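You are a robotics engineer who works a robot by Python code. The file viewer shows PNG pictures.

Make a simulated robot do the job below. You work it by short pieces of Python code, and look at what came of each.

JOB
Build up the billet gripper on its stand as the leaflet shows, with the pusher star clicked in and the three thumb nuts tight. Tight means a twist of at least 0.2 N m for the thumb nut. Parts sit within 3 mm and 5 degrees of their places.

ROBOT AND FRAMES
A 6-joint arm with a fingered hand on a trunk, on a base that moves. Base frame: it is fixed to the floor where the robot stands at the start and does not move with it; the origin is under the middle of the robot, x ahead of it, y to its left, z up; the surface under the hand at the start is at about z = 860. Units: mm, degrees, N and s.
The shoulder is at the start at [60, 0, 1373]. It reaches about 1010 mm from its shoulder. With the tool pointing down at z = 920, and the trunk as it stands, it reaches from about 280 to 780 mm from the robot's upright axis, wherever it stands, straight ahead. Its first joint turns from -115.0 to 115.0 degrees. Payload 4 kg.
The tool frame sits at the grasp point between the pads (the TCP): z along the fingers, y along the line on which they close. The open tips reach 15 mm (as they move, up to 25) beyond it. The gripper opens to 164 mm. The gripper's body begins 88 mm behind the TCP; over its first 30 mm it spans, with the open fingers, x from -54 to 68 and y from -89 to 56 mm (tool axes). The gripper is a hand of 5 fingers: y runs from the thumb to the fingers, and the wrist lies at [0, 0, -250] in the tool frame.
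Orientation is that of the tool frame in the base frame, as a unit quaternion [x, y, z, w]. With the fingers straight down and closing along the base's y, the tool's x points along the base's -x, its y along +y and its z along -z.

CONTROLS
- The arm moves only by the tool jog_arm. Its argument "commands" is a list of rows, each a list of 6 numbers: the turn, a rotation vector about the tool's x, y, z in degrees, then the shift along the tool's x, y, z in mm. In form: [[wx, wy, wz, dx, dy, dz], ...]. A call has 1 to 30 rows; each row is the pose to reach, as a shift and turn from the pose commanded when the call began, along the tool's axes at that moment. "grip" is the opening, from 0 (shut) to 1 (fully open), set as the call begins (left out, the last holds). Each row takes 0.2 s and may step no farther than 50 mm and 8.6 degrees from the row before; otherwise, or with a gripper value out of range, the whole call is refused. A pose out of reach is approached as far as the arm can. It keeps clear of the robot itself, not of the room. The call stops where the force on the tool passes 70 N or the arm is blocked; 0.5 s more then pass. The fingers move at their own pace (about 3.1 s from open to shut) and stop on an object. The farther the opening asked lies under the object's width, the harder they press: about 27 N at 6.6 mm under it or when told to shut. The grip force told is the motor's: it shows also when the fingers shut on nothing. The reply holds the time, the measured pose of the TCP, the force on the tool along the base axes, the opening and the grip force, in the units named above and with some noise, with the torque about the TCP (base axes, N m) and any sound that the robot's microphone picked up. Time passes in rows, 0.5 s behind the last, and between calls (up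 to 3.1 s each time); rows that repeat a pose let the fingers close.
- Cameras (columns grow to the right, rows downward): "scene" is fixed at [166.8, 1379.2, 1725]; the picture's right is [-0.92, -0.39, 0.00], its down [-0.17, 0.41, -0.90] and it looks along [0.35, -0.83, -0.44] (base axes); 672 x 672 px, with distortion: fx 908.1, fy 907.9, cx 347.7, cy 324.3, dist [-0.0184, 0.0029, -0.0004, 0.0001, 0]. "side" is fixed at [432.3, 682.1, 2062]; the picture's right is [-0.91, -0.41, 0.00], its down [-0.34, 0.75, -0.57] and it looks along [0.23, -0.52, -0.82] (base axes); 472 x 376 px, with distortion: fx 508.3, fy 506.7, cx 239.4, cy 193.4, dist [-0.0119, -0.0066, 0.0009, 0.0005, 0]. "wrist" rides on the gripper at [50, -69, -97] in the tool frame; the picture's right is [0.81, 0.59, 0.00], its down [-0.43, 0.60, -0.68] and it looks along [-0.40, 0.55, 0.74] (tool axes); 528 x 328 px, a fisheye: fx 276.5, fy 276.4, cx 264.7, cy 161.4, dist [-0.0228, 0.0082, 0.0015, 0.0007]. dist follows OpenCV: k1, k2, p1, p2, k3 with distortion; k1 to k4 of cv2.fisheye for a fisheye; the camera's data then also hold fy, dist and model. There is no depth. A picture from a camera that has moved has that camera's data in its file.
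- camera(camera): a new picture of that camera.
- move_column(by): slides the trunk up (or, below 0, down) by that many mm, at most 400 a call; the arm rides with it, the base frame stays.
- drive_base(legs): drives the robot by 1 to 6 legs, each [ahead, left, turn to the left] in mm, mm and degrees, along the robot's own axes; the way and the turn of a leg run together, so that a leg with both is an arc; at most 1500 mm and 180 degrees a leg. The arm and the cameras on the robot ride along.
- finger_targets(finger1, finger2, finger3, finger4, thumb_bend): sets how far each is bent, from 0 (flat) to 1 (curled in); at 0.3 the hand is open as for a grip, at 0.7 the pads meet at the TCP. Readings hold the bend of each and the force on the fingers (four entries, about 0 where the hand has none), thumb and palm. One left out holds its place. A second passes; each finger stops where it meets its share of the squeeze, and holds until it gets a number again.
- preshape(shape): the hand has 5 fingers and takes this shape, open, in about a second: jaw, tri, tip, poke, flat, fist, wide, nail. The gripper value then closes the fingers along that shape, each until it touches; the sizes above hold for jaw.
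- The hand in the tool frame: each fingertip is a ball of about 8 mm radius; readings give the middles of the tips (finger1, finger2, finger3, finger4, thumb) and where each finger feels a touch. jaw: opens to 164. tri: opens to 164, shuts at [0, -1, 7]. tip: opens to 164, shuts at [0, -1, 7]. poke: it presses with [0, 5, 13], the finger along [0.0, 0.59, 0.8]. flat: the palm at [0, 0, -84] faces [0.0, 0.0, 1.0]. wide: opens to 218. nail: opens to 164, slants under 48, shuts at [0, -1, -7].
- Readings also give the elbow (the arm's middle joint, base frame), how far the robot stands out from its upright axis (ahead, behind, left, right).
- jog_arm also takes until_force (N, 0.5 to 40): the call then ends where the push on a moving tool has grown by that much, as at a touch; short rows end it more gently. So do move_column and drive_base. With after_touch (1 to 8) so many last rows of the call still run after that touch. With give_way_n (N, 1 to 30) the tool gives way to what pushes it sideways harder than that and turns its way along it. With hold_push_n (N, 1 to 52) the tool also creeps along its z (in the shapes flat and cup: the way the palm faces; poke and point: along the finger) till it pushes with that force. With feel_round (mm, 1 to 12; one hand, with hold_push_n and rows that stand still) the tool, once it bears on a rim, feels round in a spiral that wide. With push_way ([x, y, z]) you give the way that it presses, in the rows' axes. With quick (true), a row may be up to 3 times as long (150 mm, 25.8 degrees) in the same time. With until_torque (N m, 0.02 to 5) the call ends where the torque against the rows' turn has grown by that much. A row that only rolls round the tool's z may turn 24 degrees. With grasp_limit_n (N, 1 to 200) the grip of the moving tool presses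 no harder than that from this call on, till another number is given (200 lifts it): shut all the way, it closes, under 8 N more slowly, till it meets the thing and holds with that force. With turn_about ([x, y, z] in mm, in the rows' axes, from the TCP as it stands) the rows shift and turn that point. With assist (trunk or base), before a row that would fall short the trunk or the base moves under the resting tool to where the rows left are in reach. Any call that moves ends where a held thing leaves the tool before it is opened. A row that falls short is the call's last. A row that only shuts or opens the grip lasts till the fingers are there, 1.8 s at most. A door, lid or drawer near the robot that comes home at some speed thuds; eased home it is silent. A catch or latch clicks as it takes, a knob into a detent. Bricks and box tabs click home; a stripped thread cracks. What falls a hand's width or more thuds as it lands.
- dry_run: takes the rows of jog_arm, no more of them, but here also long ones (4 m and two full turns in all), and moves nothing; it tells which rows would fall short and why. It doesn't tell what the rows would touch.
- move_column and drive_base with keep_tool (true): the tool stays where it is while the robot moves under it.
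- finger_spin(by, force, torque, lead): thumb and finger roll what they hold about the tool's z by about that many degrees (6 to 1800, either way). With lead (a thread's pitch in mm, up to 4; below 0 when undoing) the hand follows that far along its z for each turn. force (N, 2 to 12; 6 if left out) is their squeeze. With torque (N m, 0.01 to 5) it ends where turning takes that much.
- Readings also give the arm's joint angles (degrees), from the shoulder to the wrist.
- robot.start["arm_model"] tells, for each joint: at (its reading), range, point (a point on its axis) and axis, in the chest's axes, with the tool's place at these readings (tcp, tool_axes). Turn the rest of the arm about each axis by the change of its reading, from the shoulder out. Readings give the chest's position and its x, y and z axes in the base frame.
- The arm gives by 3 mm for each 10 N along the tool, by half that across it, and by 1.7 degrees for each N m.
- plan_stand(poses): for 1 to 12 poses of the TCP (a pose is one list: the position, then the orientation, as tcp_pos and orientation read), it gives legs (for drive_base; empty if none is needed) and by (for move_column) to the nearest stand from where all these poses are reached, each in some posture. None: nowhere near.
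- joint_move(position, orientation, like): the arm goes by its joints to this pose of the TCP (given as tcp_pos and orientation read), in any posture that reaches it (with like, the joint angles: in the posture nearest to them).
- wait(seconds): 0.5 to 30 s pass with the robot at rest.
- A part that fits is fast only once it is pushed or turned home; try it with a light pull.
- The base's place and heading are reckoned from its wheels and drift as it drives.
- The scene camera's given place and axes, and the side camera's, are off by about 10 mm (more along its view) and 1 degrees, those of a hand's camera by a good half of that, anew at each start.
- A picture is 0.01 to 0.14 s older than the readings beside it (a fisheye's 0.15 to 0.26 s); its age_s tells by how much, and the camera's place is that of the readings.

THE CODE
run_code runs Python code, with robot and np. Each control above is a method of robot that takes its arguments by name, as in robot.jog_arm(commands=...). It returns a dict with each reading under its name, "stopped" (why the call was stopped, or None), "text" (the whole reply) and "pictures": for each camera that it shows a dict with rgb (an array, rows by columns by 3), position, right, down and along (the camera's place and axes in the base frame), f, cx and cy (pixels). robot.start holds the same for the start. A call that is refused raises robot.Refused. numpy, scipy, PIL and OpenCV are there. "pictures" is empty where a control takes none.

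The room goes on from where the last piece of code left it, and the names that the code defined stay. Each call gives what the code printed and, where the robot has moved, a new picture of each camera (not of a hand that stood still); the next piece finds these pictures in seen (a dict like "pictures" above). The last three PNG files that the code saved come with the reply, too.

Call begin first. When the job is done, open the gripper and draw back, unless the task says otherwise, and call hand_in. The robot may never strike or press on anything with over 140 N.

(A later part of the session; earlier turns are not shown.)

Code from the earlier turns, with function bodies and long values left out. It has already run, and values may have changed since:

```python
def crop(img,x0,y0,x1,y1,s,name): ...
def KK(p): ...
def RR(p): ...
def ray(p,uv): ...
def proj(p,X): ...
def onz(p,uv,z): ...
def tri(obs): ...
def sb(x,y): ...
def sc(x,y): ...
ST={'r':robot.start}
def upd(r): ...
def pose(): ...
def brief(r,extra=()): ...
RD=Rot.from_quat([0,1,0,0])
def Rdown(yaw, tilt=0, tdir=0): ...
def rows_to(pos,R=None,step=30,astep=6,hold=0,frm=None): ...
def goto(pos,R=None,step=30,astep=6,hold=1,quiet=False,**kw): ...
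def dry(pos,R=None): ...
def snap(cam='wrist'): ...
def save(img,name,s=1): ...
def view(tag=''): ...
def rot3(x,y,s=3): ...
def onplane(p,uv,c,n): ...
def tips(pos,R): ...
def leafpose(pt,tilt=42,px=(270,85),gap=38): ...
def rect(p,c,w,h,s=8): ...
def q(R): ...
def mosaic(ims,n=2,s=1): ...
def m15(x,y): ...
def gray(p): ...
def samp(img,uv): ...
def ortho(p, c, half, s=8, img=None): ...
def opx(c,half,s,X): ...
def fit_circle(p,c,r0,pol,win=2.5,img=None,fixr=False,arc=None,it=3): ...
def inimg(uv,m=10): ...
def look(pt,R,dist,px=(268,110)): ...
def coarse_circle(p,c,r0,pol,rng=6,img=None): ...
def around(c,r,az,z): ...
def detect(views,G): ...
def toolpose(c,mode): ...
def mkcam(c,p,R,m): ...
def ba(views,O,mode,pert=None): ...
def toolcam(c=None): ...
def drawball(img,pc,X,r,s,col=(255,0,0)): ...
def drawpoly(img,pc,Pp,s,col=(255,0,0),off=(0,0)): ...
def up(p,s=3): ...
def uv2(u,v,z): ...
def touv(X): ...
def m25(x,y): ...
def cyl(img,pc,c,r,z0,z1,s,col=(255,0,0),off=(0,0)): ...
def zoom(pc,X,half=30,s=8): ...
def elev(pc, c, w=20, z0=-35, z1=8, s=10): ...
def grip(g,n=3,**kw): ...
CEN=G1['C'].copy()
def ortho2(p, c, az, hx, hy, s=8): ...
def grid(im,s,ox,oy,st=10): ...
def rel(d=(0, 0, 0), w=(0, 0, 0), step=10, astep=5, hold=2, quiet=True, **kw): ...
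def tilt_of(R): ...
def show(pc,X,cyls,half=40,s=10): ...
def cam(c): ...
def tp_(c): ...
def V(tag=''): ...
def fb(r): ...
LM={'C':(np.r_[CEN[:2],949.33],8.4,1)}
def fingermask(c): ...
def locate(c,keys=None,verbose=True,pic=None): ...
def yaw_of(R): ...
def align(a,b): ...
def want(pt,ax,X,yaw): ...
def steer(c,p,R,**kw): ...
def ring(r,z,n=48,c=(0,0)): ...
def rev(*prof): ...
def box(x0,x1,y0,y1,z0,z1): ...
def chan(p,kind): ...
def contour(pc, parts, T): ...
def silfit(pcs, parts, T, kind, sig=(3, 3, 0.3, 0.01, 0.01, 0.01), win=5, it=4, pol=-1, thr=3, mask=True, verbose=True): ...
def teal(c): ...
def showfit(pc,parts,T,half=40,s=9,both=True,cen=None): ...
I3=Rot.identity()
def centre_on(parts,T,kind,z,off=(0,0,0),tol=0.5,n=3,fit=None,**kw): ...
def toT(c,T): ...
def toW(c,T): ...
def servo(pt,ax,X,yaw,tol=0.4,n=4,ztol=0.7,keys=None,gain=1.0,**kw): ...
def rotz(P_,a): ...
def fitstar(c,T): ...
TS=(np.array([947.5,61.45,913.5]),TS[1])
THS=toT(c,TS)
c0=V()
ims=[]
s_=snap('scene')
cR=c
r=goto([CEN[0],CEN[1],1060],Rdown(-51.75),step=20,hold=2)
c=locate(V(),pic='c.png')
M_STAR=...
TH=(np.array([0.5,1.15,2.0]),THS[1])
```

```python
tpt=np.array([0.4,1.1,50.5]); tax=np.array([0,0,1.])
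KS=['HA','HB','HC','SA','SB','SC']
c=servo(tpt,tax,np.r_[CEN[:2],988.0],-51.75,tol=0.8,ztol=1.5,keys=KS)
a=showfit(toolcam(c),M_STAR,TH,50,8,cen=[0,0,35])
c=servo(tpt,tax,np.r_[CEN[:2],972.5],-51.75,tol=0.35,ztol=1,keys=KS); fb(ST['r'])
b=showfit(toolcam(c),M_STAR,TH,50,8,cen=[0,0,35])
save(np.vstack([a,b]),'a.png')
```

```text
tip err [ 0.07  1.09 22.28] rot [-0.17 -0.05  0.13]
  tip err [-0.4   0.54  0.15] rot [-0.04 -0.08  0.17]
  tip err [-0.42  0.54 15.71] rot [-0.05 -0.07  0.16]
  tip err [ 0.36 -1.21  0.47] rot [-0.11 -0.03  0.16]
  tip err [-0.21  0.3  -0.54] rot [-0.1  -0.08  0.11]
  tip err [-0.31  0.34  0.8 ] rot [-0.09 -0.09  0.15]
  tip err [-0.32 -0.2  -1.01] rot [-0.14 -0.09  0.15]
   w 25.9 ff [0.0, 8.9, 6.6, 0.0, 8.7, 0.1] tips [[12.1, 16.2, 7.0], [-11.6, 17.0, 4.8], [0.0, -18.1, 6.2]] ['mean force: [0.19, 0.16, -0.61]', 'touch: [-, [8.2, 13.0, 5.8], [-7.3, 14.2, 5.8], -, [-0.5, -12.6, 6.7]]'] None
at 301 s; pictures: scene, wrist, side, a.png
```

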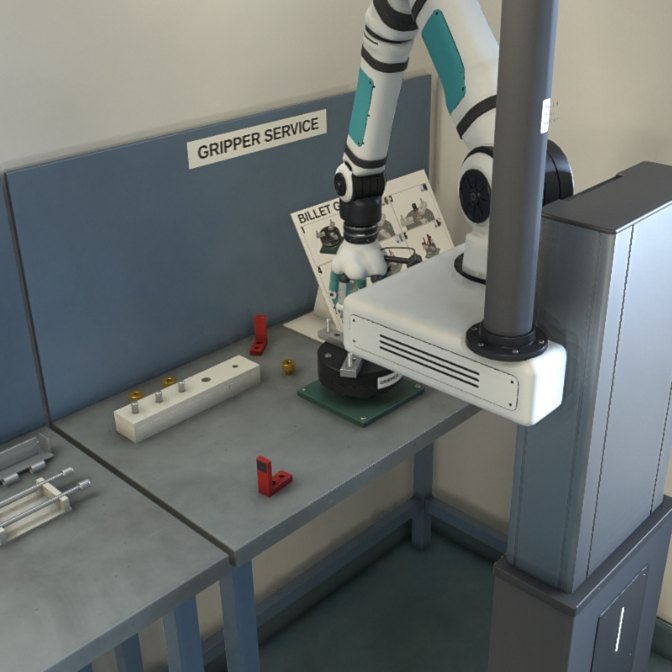

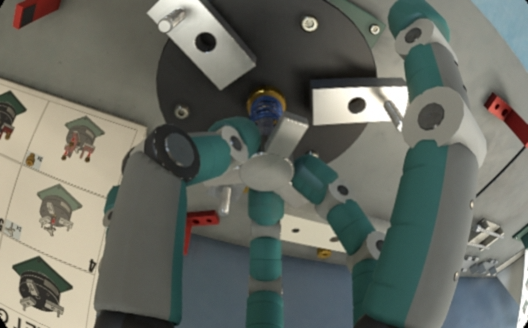

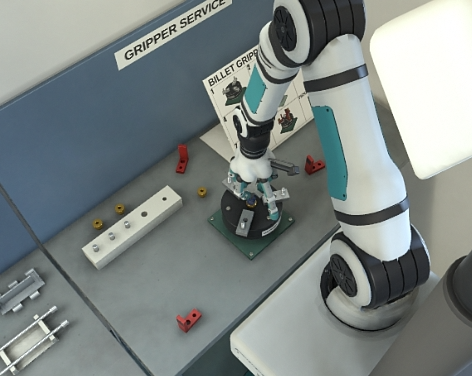

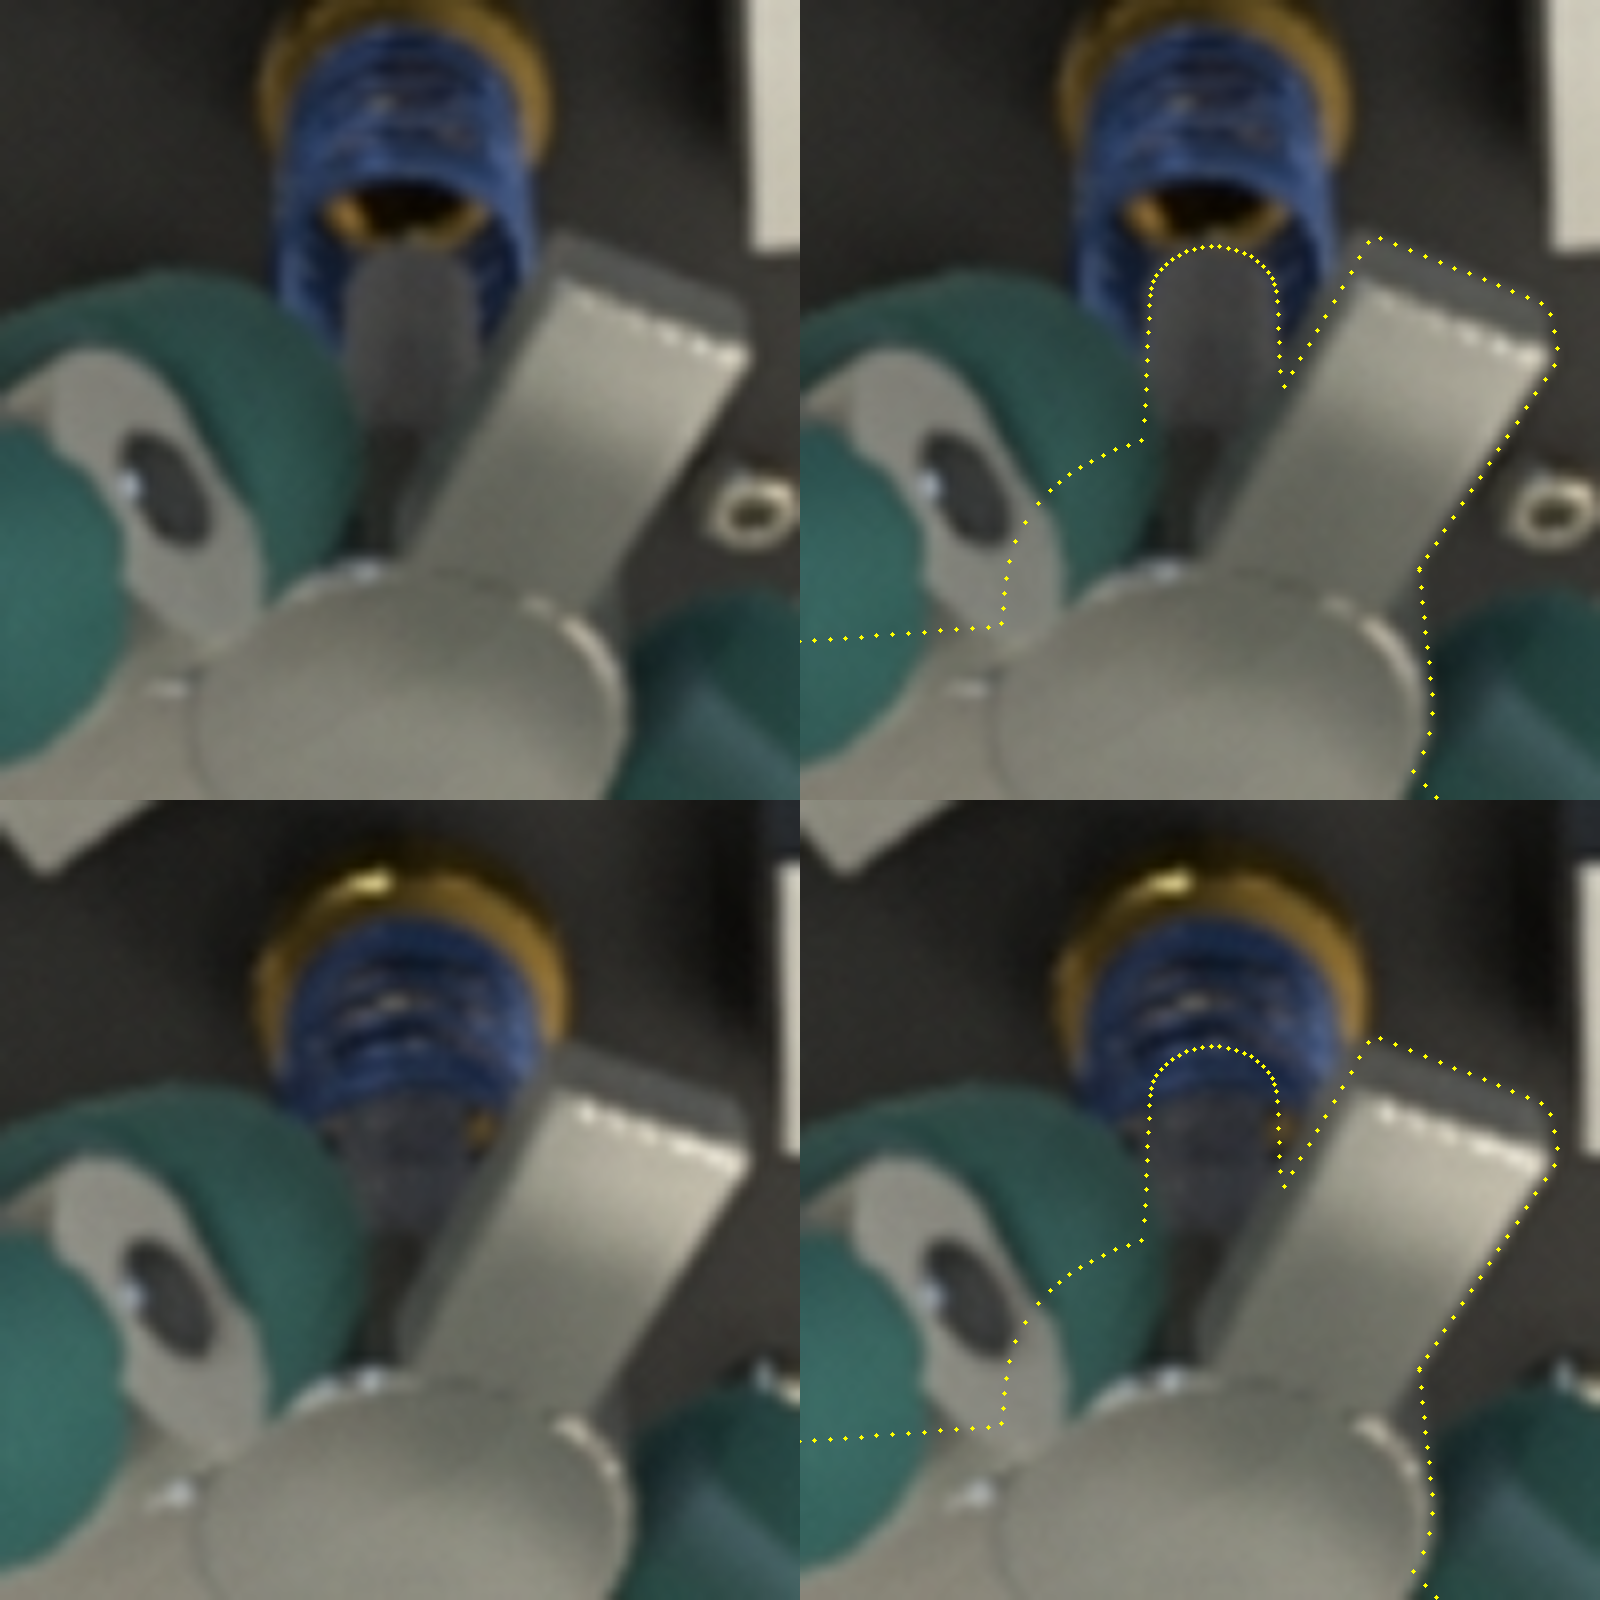

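```python
r=rel([0.2,0.1,-26],step=1,until_force=3,quiet=False); fb(r)
c=locate(V(),keys=KS); print('tip',c['P']+c['RT'].apply(tpt)-np.r_[CEN[:2],969.5])
save(showfit(toolcam(c),M_STAR,TH,62,6.5,cen=[0,0,14]),'a.png')
```

```text
t=306.5 pos=[710.6, 8.0, 998.9] q=[0.437, 0.899, 0.002, -0.001] F=[-1.0, 2.3, 1.3] T=[0.0, 0.02, 0.0] w=26.1 ff=12.5 stop=stopped in row 27: the force on the tool changed by as much as was asked; the commanded pose now lies on the row's line, as far along as the tool got touch: [-, [8.5, 11.2, 5.8], [-7.4, 13.0, 5.9], -, [0.8, -12.8, 6.4]] | joints allow a turn about the tool's z of: [250.0, -90.0] | heard: snap | stopped in row 27: the force on the tool changed by as much as was asked; the commanded pose now lies on the row's line, as far along as the tool got
   w 26.1 ff [0.0, 10.0, 6.6, 0.0, 9.5, 0.0] tips [[12.1, 16.2, 7.0], [-11.8, 16.2, 5.7], [0.1, -19.1, 6.1]] ['touch: [-, [8.5, 11.2, 5.8], [-7.4, 13.0, 5.9], -, [0.8, -12.8, 6.4]]'] stopped in row 27: the force on the tool changed by as much as was asked; the commanded pose now lies on the row's line, as far along as the tool got
loc ['HA', 'HB', 'HC', 'SC'] corr [ 0.09  0.11  1.08 -0.03 -0.05 -0.05] res 0.16 P [710.69   9.11 999.08] tilt [-0.17 -0.05] yaw -51.88
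tip [  0.24   0.21 -20.92]
at 307 s; pictures: scene, wrist, side, a.png
```

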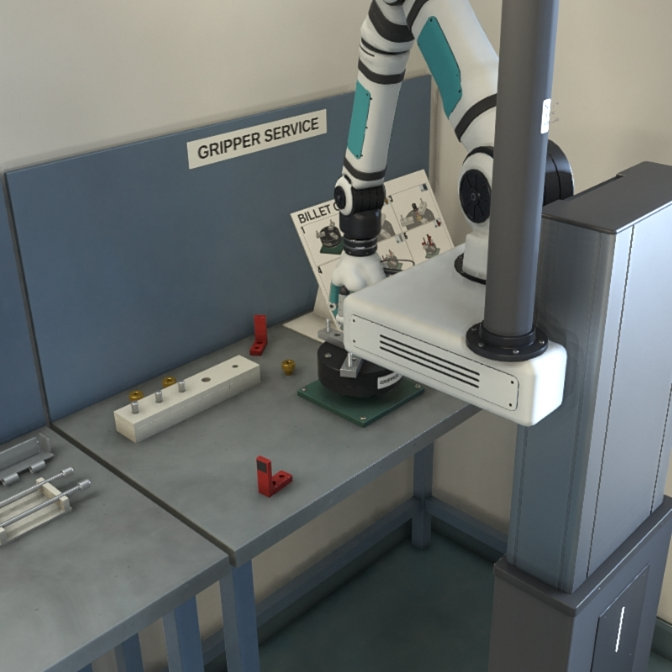

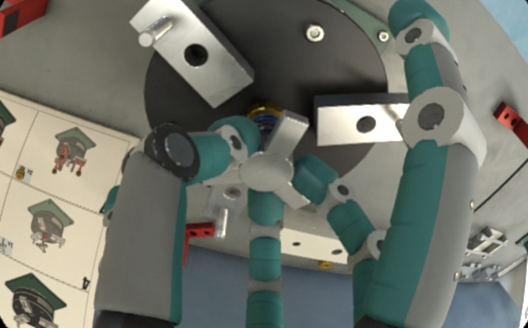

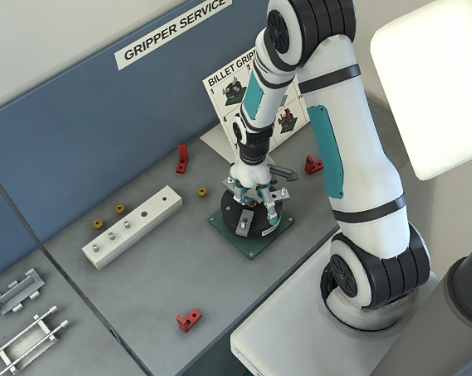

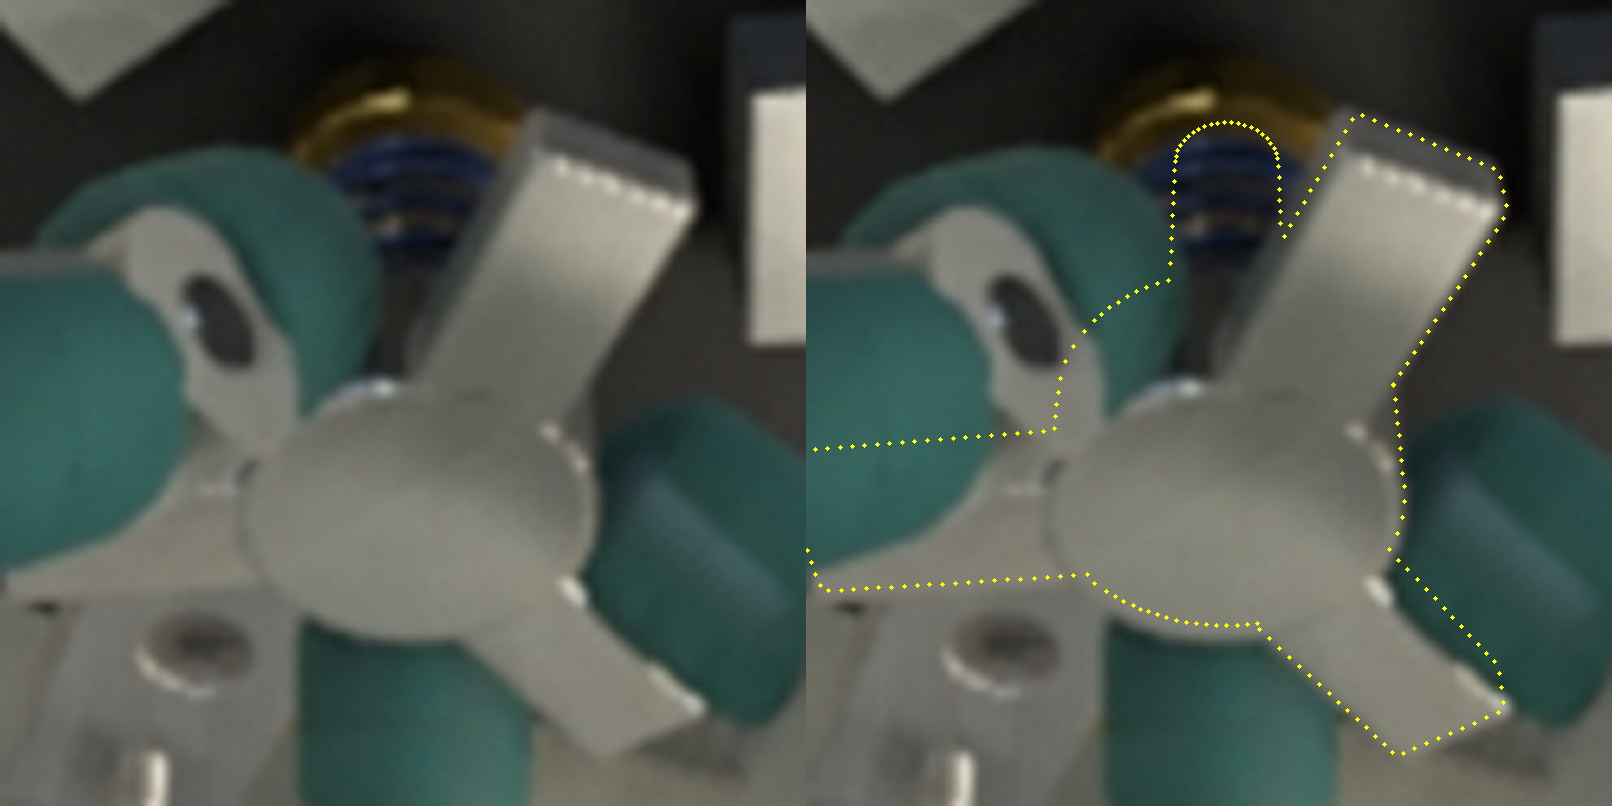

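```python
def mf(r):
    l=[l for l in r['text'].split('\n') if l.startswith('mean force')]
    return np.array(eval(l[0].split(':')[1])) if l else np.array(r['force'])
def heard(r): return [l for l in r['text'].split('\n') if l.startswith('heard')]
r=rel([0,0.5,0]); print(mf(r))
for i in range(4):
    r=rel([0,0,-0.8],hold=3); print('down',r['tcp_pos'],mf(r),heard(r),r['grip_width'])
    if mf(r)[2]>7: break
n=i+1
for i in range(n+3):
    r=rel([0,0,0.8],hold=3); print('up',r['tcp_pos'],mf(r),heard(r),r['grip_width'])
    if mf(r)[2]<-3.5: break
c=locate(V(),keys=KS)
save(showfit(toolcam(c),M_STAR,TH,62,6.5,cen=[0,0,14]),'a.png')
```

```text
[-0.78  0.28  2.09]
down [710.6, 8.5, 998.9] [-1.97 -1.5   3.27] [] 25.3
down [710.4, 9.9, 998.5] [-2.34 -1.83  5.1 ] [] 25.8
down [710.5, 9.9, 998.3] [-2.84 -1.66  7.94] [] 25.4
up [710.5, 9.9, 998.5] [-2.9  -2.32  6.  ] [] 25.4
up [710.5, 10.0, 998.6] [-3.12 -2.53  2.73] [] 25.6
up [710.3, 9.9, 998.7] [-2.77 -2.51  3.17] [] 25.5
up [710.2, 9.9, 998.9] [-2.49 -2.37  0.26] [] 25.4
up [710.2, 9.9, 998.9] [-2.49 -2.54  0.26] [] 25.9
up [711.7, 8.9, 999.7] [-1.72 -2.8  -2.53] [] 25.8
loc ['HA', 'HB', 'HC', 'SB', 'SC'] corr [-0.4   0.73  0.13 -0.03 -0.06  0.08] res 1.7 P [710.88   9.95 999.55] tilt [-0.06 -0.07] yaw -51.85
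at 319 s; pictures: scene, wrist, side, a.png
```

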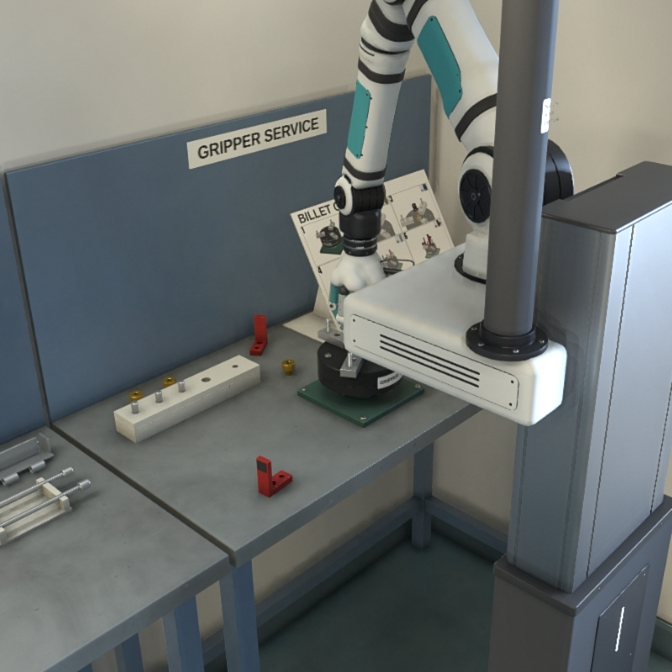

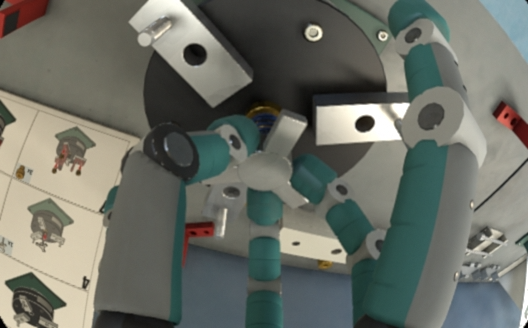

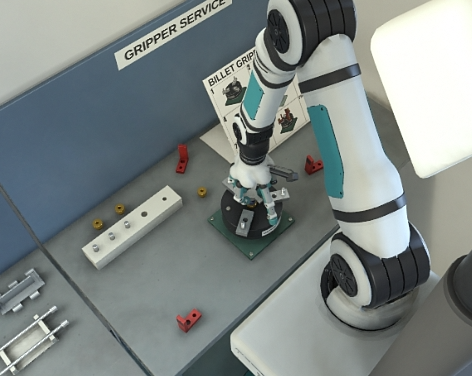

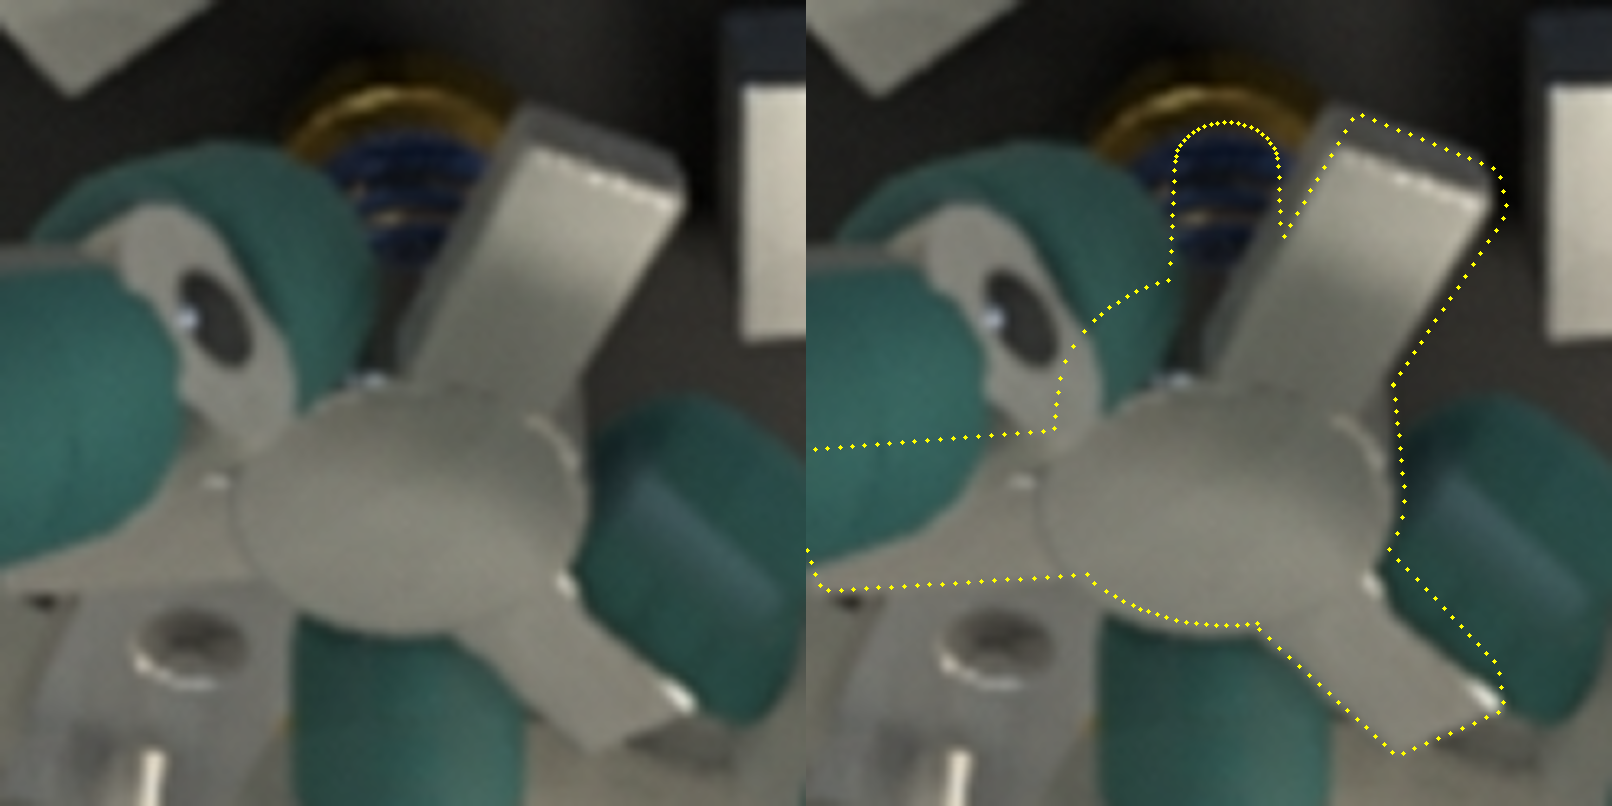

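```python
r=rel([-0.3,-0.5,0],hold=3); print(r['tcp_pos'],mf(r))
for i in range(3):
    r=rel([0,0,0.7],hold=3); print('up',r['tcp_pos'],mf(r),heard(r),r['grip_width'])
    if mf(r)[2]<-4.5: break
r=rel([0,0,-0.7*(i+1)-0.8],hold=3); print(mf(r))
r=grip(0.32,n=6); fb(r)
r=rel([0,0,45],step=6,until_force=5); r=grip(0.45)
c1=locate(V(),keys=KS)
r=goto([CEN[0],CEN[1],1050],Rdown(-150),astep=8,quiet=True,hold=2); c2=locate(V(),keys=KS)
xs=[fit_circle(c,np.r_[CEN[:2],997.5],13.4,0,win=2)[0] for c in (c1,c2)]
X,e=tri([(c,proj(c,x)) for c,x in zip((c1,c2),xs)]); print(X-CEN,X,e)
save(mosaic([grid(ortho2(c,np.r_[CEN[:2],X[2]],-81.75,45,45,8),8,360,360) for c in (c1,c2)],2),'a.png')
```

```text
[711.7, 8.9, 999.7] [-1.66 -2.6  -2.58]
up [711.9, 8.6, 999.7] [-2.18 -1.06 -3.4 ] [] 26.5
up [711.9, 8.6, 1000.1] [-2.6  -0.79 -5.29] [] 25.5
[-3.17 -0.08 -0.93]
   w 52.8 ff [0.1, 0.0, 0.0, 0.0, 0.0, 0.0] tips [[19.2, 28.2, 6.8], [-20.6, 28.1, 6.8], [0.2, -33.6, 7.0]] ['mean force: [-0.79, -0.02, -0.27]'] None
loc ['HA', 'HB', 'HC', 'SA', 'SC'] corr [-0.86 -0.32  0.04 -0.03  0.02 -0.06] res 0.23 P [ 711.26    9.35 1044.84] tilt [-0.02 -0.05] yaw -51.94
loc ['HA', 'HB', 'HC', 'SA', 'SC'] corr [-0.61  0.64 -1.33 -0.02  0.12  0.34] res 0.21 P [ 709.3    10.93 1050.89] tilt [0.03 0.21] yaw -149.46
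[-0.07 -0.   48.77] [710.96  10.04 998.11] [array([ 0., -0.]), array([0., 0.])]
at 334 s; pictures: scene, wrist, side, a.png
```

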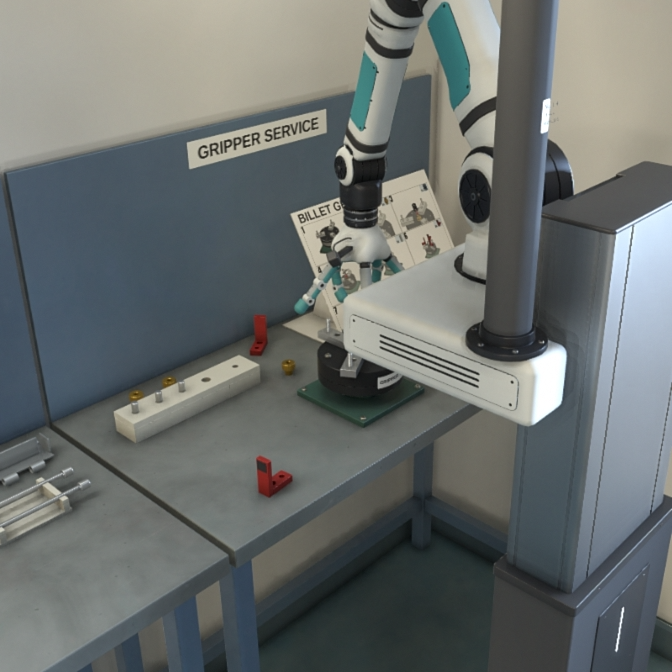

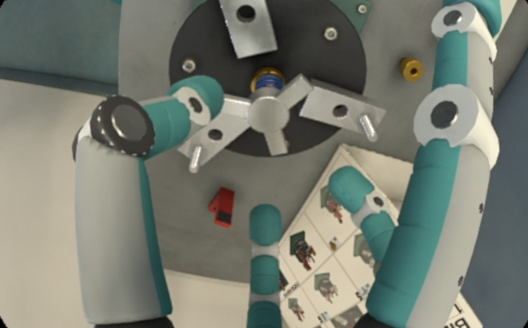

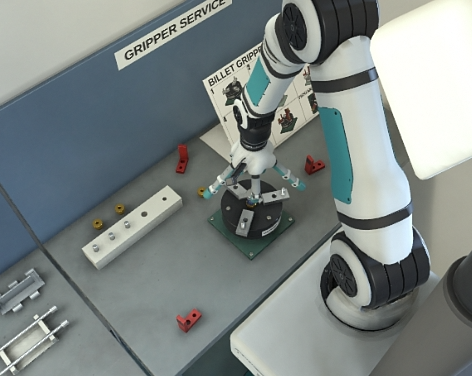

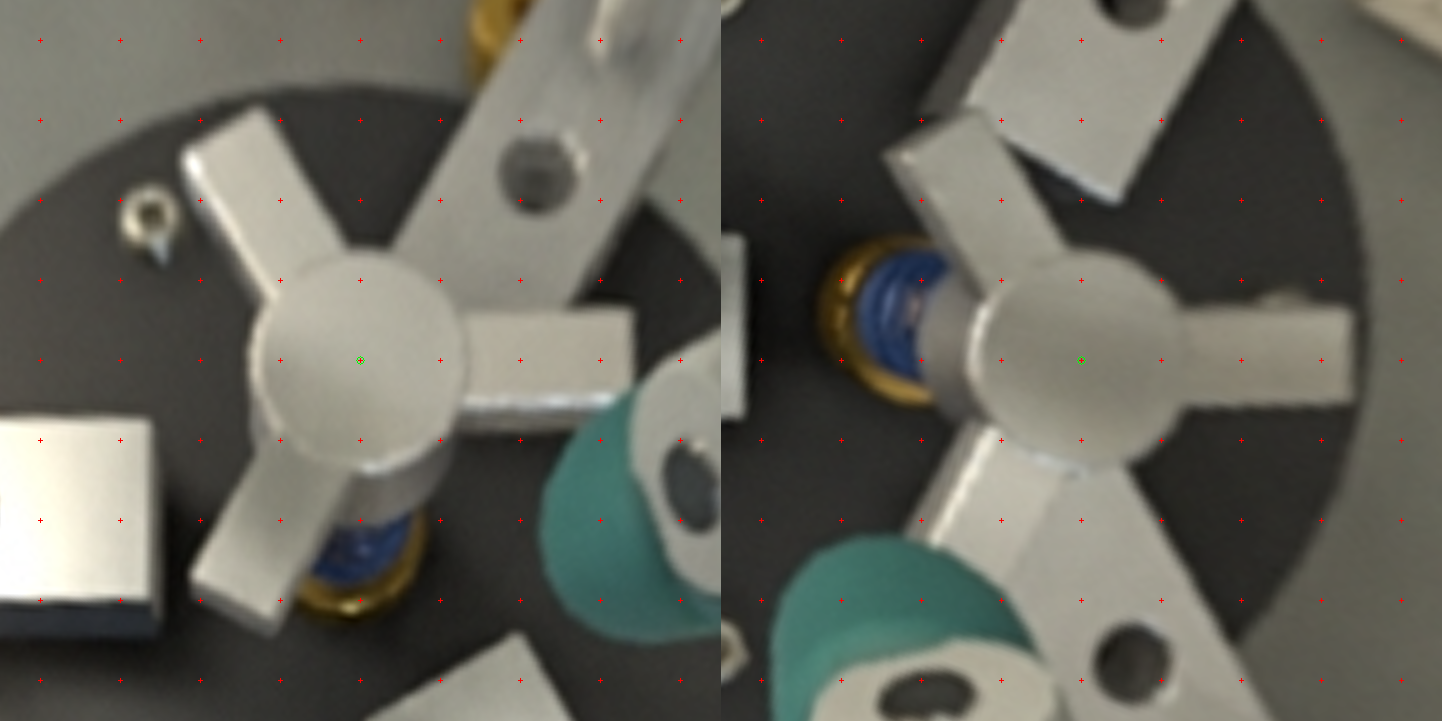

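```python
M_PIN=[rev((5,0),(6,-1),(6,-20))]
PIN={3:np.array([992.45,178.3,919.6]),2:np.array([1010.96,224.65,919.6]),1:np.array([1029.3,270.9,919.6])}
goto([PIN[3][0],PIN[3][1],1050],Rdown(-111.75),astep=8,quiet=True,grip=0.2)
goto([PIN[3][0],PIN[3][1],945],Rdown(-111.75),step=20,hold=2,quiet=True)
c=V()
def fitpin(c,T): return silfit([c],M_PIN,T,'gray',pol=1,win=4,verbose=False)
TP=fitpin(c,(PIN[3],I3)); print(TP[0],TP[0]-c['P'])
save(showfit(c,M_PIN,TP,30,12),'a.png')
```

```text
[993.24 178.58 919.95] [  2.25  -1.21 -23.41]
at 338 s; pictures: scene, wrist, side, a.png
```

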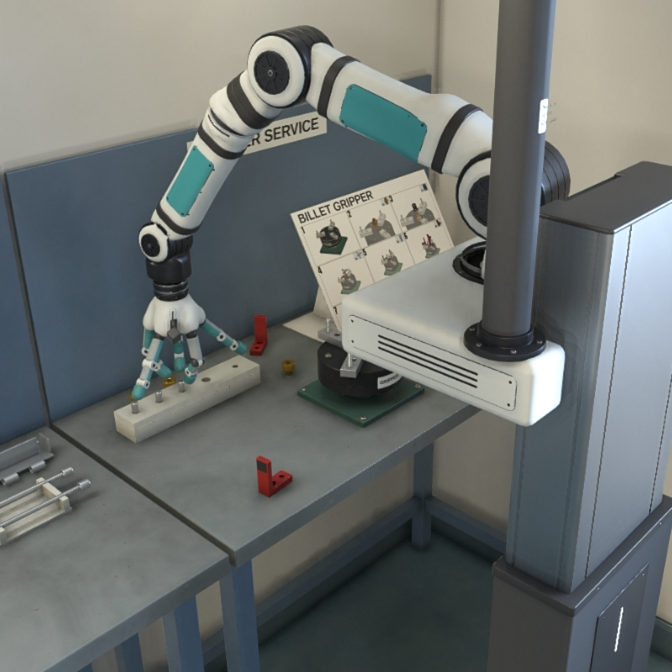

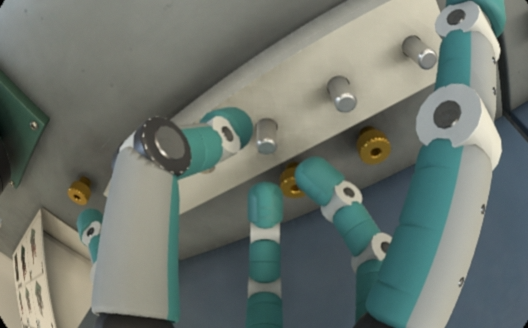

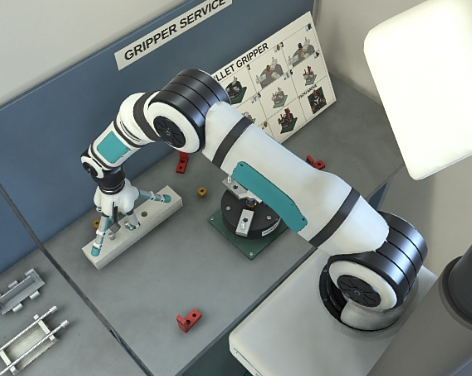

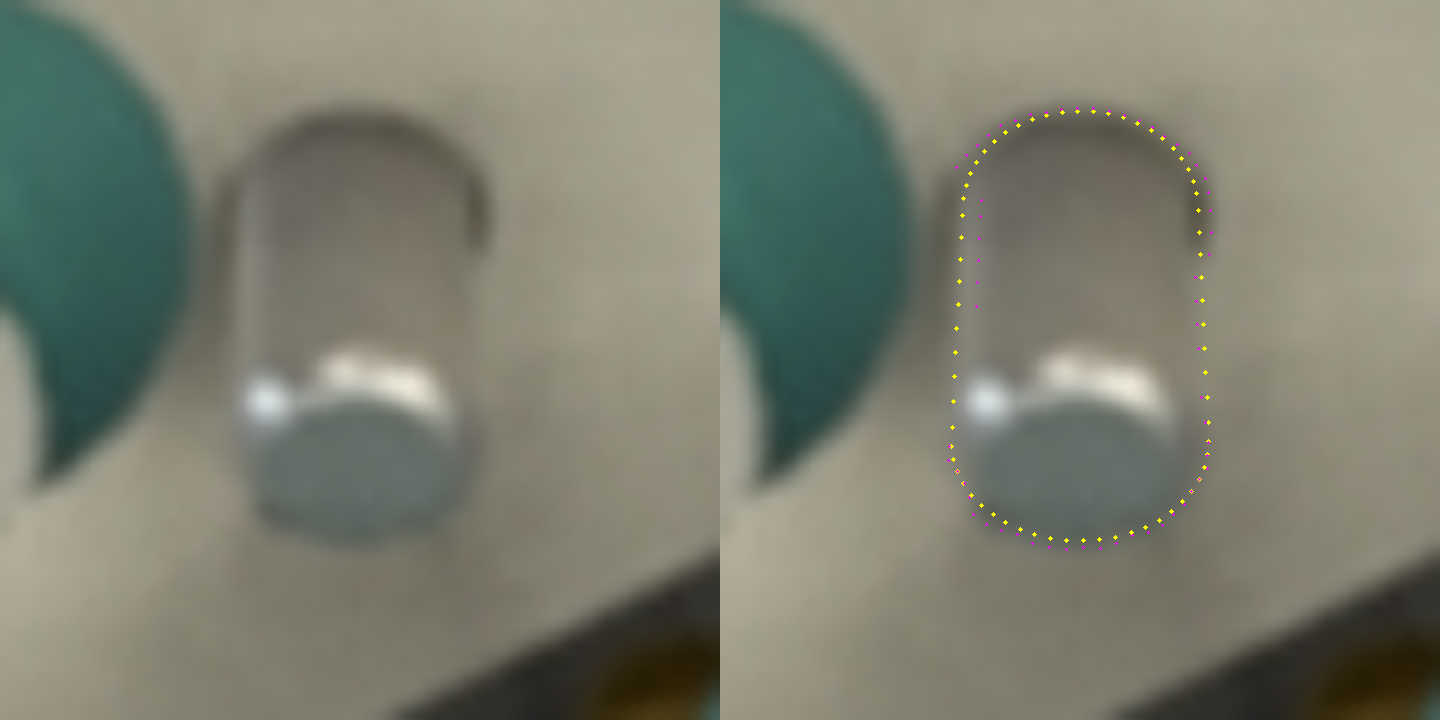

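```python
def pull(n,dz=4,model=None,TH=None,half=45,s=4,gain=0.3):
    ims=[]
    for i in range(n):
        F=mf(ST['r']); F=np.where(np.abs(F)>0.6,F,0)
        r=rel([np.clip(F[0]*gain,-.5,.5),np.clip(F[1]*gain,-.5,.5),dz],step=2,until_force=8); fb(r); c=V()
        ims.append(zoom(toolcam(c),[0,0,14],half,s)[0] if model is None else showfit(toolcam(c),model,TH,half,s,False,cen=[0,0,14]))
        if r['stopped']: break
    return c,ims
c,TP=centre_on(M_PIN,(np.r_[TP[0][:2],920.2],I3),'gray',921.5,off=(0,-0.5,0),tol=0.6,fit=fitpin)
THP=toT(c,TP); print(THP[0])
r=grip(0,n=10,grasp_limit_n=9); fb(r)
c,ims=pull(5,4,M_PIN,THP); print(c['P'])
save(mosaic(ims,3),'a.png'); s_=snap('scene'); save(zoom(s_,c['P']-[0,0,20],35,11)[0],'c.png')
```

```text
err [  2.38  -1.06 -21.86] P [990.99 179.79 943.36]
  err [ 0.94  0.3  -0.68] P [993.43 178.89 922.18]
  err [ 0.43 -0.31 -0.11] P [994.51 178.84 921.61]
[-0.13  0.01  1.38]
   w 4.9 ff [0.0, 2.5, 6.5, 0.0, 8.1, 0.0] tips [[5.6, 8.3, 6.1], [-7.0, 9.3, 8.2], [-0.3, -12.2, 7.6]] ['mean force: [0.07, 0.1, 0.22]', 'touch: [-, [1.3, 2.8, 7.1], [-3.8, 3.7, 8.1], -, [-1.2, -6.5, 7.1]]'] None
   w 4.8 ff [0.0, 3.0, 7.7, 0.1, 9.9, 0.0] tips [[5.6, 8.3, 6.1], [-7.0, 9.3, 8.2], [-0.3, -12.2, 7.6]] ['mean force: [-0.06, -0.03, 0.01]', 'touch: [-, [1.9, 2.8, 7.0], [-3.4, 4.0, 8.1], -, [-1.7, -7.2, 6.8]]'] None
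   w 4.9 ff [0.1, 3.1, 8.0, 0.0, 10.3, 0.0] tips [[6.0, 7.6, 5.9], [-6.6, 8.9, 6.4], [-0.3, -12.2, 7.6]] ['mean force: [-0.21, -0.23, -0.16]', 'touch: [-, [2.1, 3.9, 6.7], [-3.4, 4.1, 7.8], -, [-1.6, -6.0, 7.3]]'] None
   w 4.0 ff [0.0, 2.5, 8.5, 0.0, 10.7, 0.0] tips [[6.7, 8.1, 7.6], [-6.7, 8.4, 7.7], [-0.3, -12.2, 7.6]] ['mean force: [0.13, 0.17, -0.25]', 'touch: [-, [2.9, 3.1, 7.0], [-3.8, 3.6, 7.9], -, [-0.8, -7.5, 6.8]]'] None
   w 4.0 ff [0.0, 2.3, 8.6, 0.0, 10.7, 0.0] tips [[6.7, 8.1, 7.6], [-6.7, 8.4, 7.7], [-0.3, -12.2, 7.6]] ['mean force: [0.0, 0.38, -0.34]', 'touch: [-, [3.5, 2.7, 7.8], [-4.5, 3.3, 7.7], -, [-1.2, -6.9, 7.0]]'] None
   w 4.0 ff [0.0, 2.5, 8.5, 0.0, 10.7, 0.1] tips [[6.7, 8.1, 7.6], [-6.7, 8.4, 7.7], [-0.3, -12.2, 7.6]] ['mean force: [-0.34, -0.25, -0.16]', 'touch: [-, [2.7, 3.1, 7.2], [-3.9, 4.2, 7.7], -, [-0.7, -7.2, 7.3]]'] None
[995.25 178.8  940.79]
at 350 s; pictures: scene, wrist, side, a.png, c.png
```

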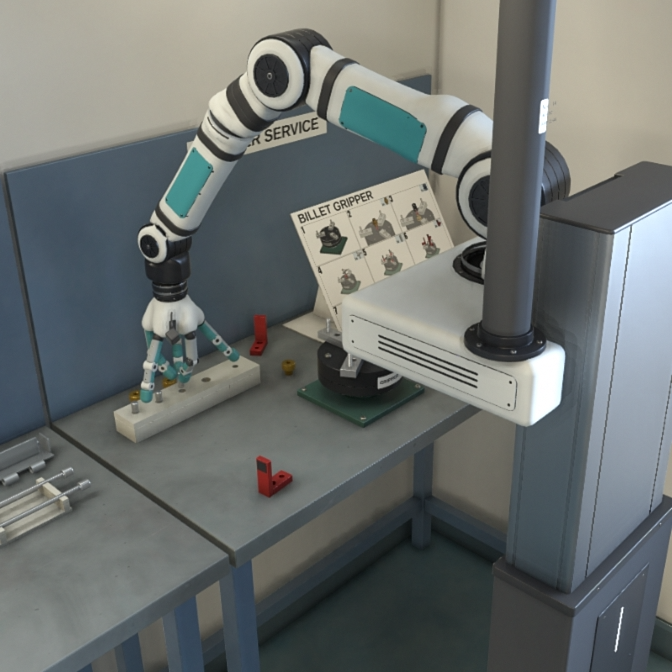

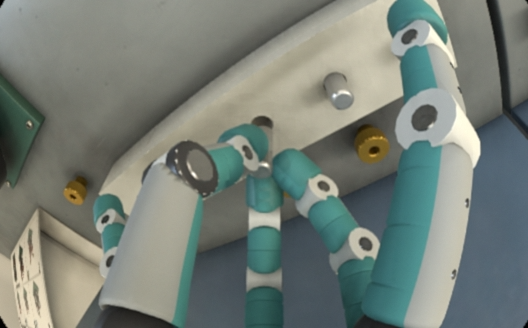

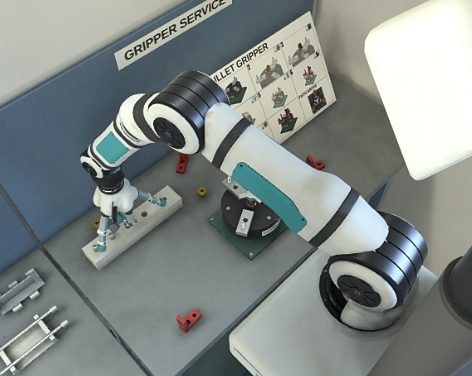

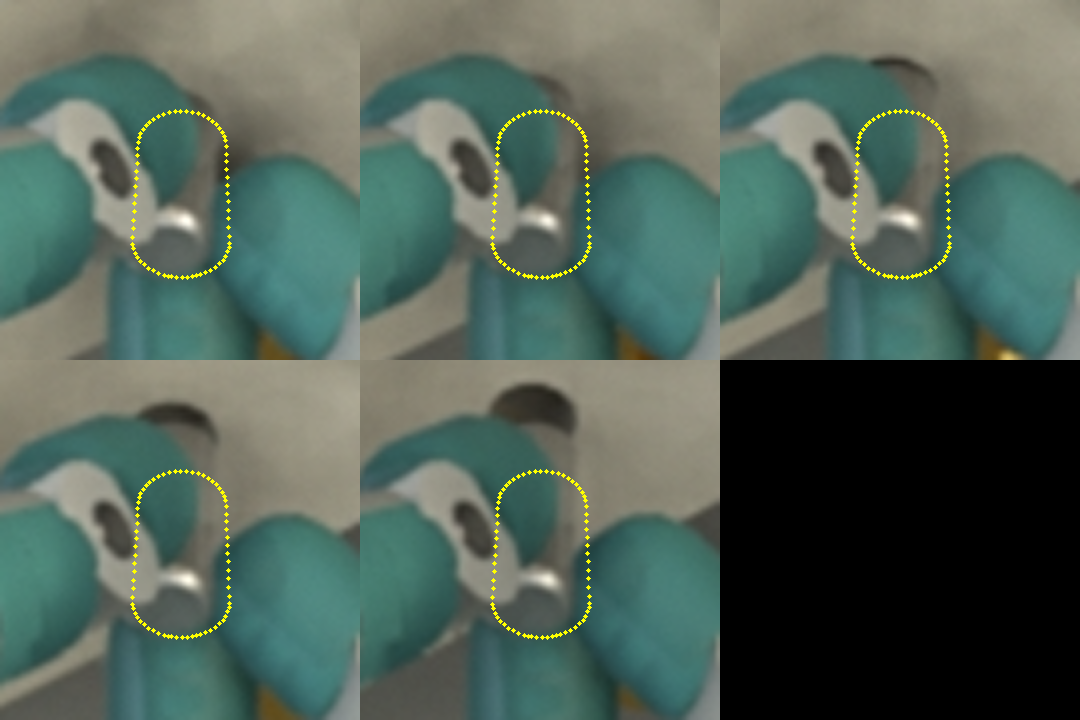

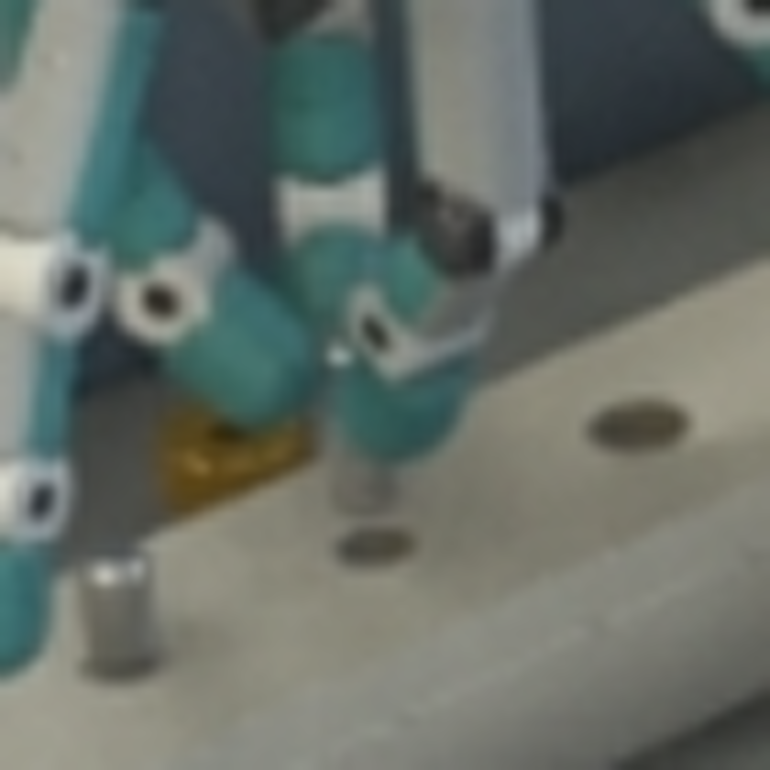

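```python
M_PIN30=[rev((5,0),(6,-1),(6,-29),(5,-30))]
HOLE={j:LM['H'+j][0].copy() for j in 'ABC'}
cR=c
r=rel([0,0,110],step=15); fb(r)
r=goto([HOLE['C'][0],HOLE['C'][1],1050],Rdown(-81.75),step=25,quiet=True); 
r=goto([HOLE['C'][0],HOLE['C'][1],1022],Rdown(-81.75),step=10,hold=2,quiet=True); fb(r)
c=locate(V(),keys=KS,pic='c.png')
TH=(np.array([-0.8,-1.5,1.4]),RD)
save(np.vstack([showfit(toolcam(x),M_PIN30,TH,33,12,cen=[0,0,16]) for x in (cR,c)]),'a.png')
```

```text
w 4.6 ff [0.1, 2.7, 9.1, 0.0, 11.2, 0.0] tips [[6.7, 8.1, 7.6], [-6.8, 8.8, 6.3], [-0.3, -12.2, 7.6]] ['mean force: [-0.15, -0.14, -0.03]', 'touch: [-, [2.5, 3.0, 7.2], [-3.2, 3.8, 6.6], -, [-1.7, -7.0, 6.8]]'] None
   w 4.4 ff [0.0, 2.4, 8.6, 0.0, 10.2, 0.1] tips [[6.0, 7.6, 7.0], [-7.4, 9.1, 7.3], [-0.3, -12.2, 7.6]] ['mean force: [-0.03, -0.1, -0.35]', 'touch: [-, [3.0, 3.8, 7.8], [-4.2, 4.0, 8.2], -, [-0.6, -7.3, 6.8]]'] None
loc ['HB', 'HC', 'SC'] corr [ 0.06  0.33 -0.47  0.04 -0.01  0.01] res 0.07 P [ 700.73   67.87 1023.01] tilt [ 0.38 -0.1 ] yaw -81.42
at 356 s; pictures: scene, wrist, side, c.png, a.png
```

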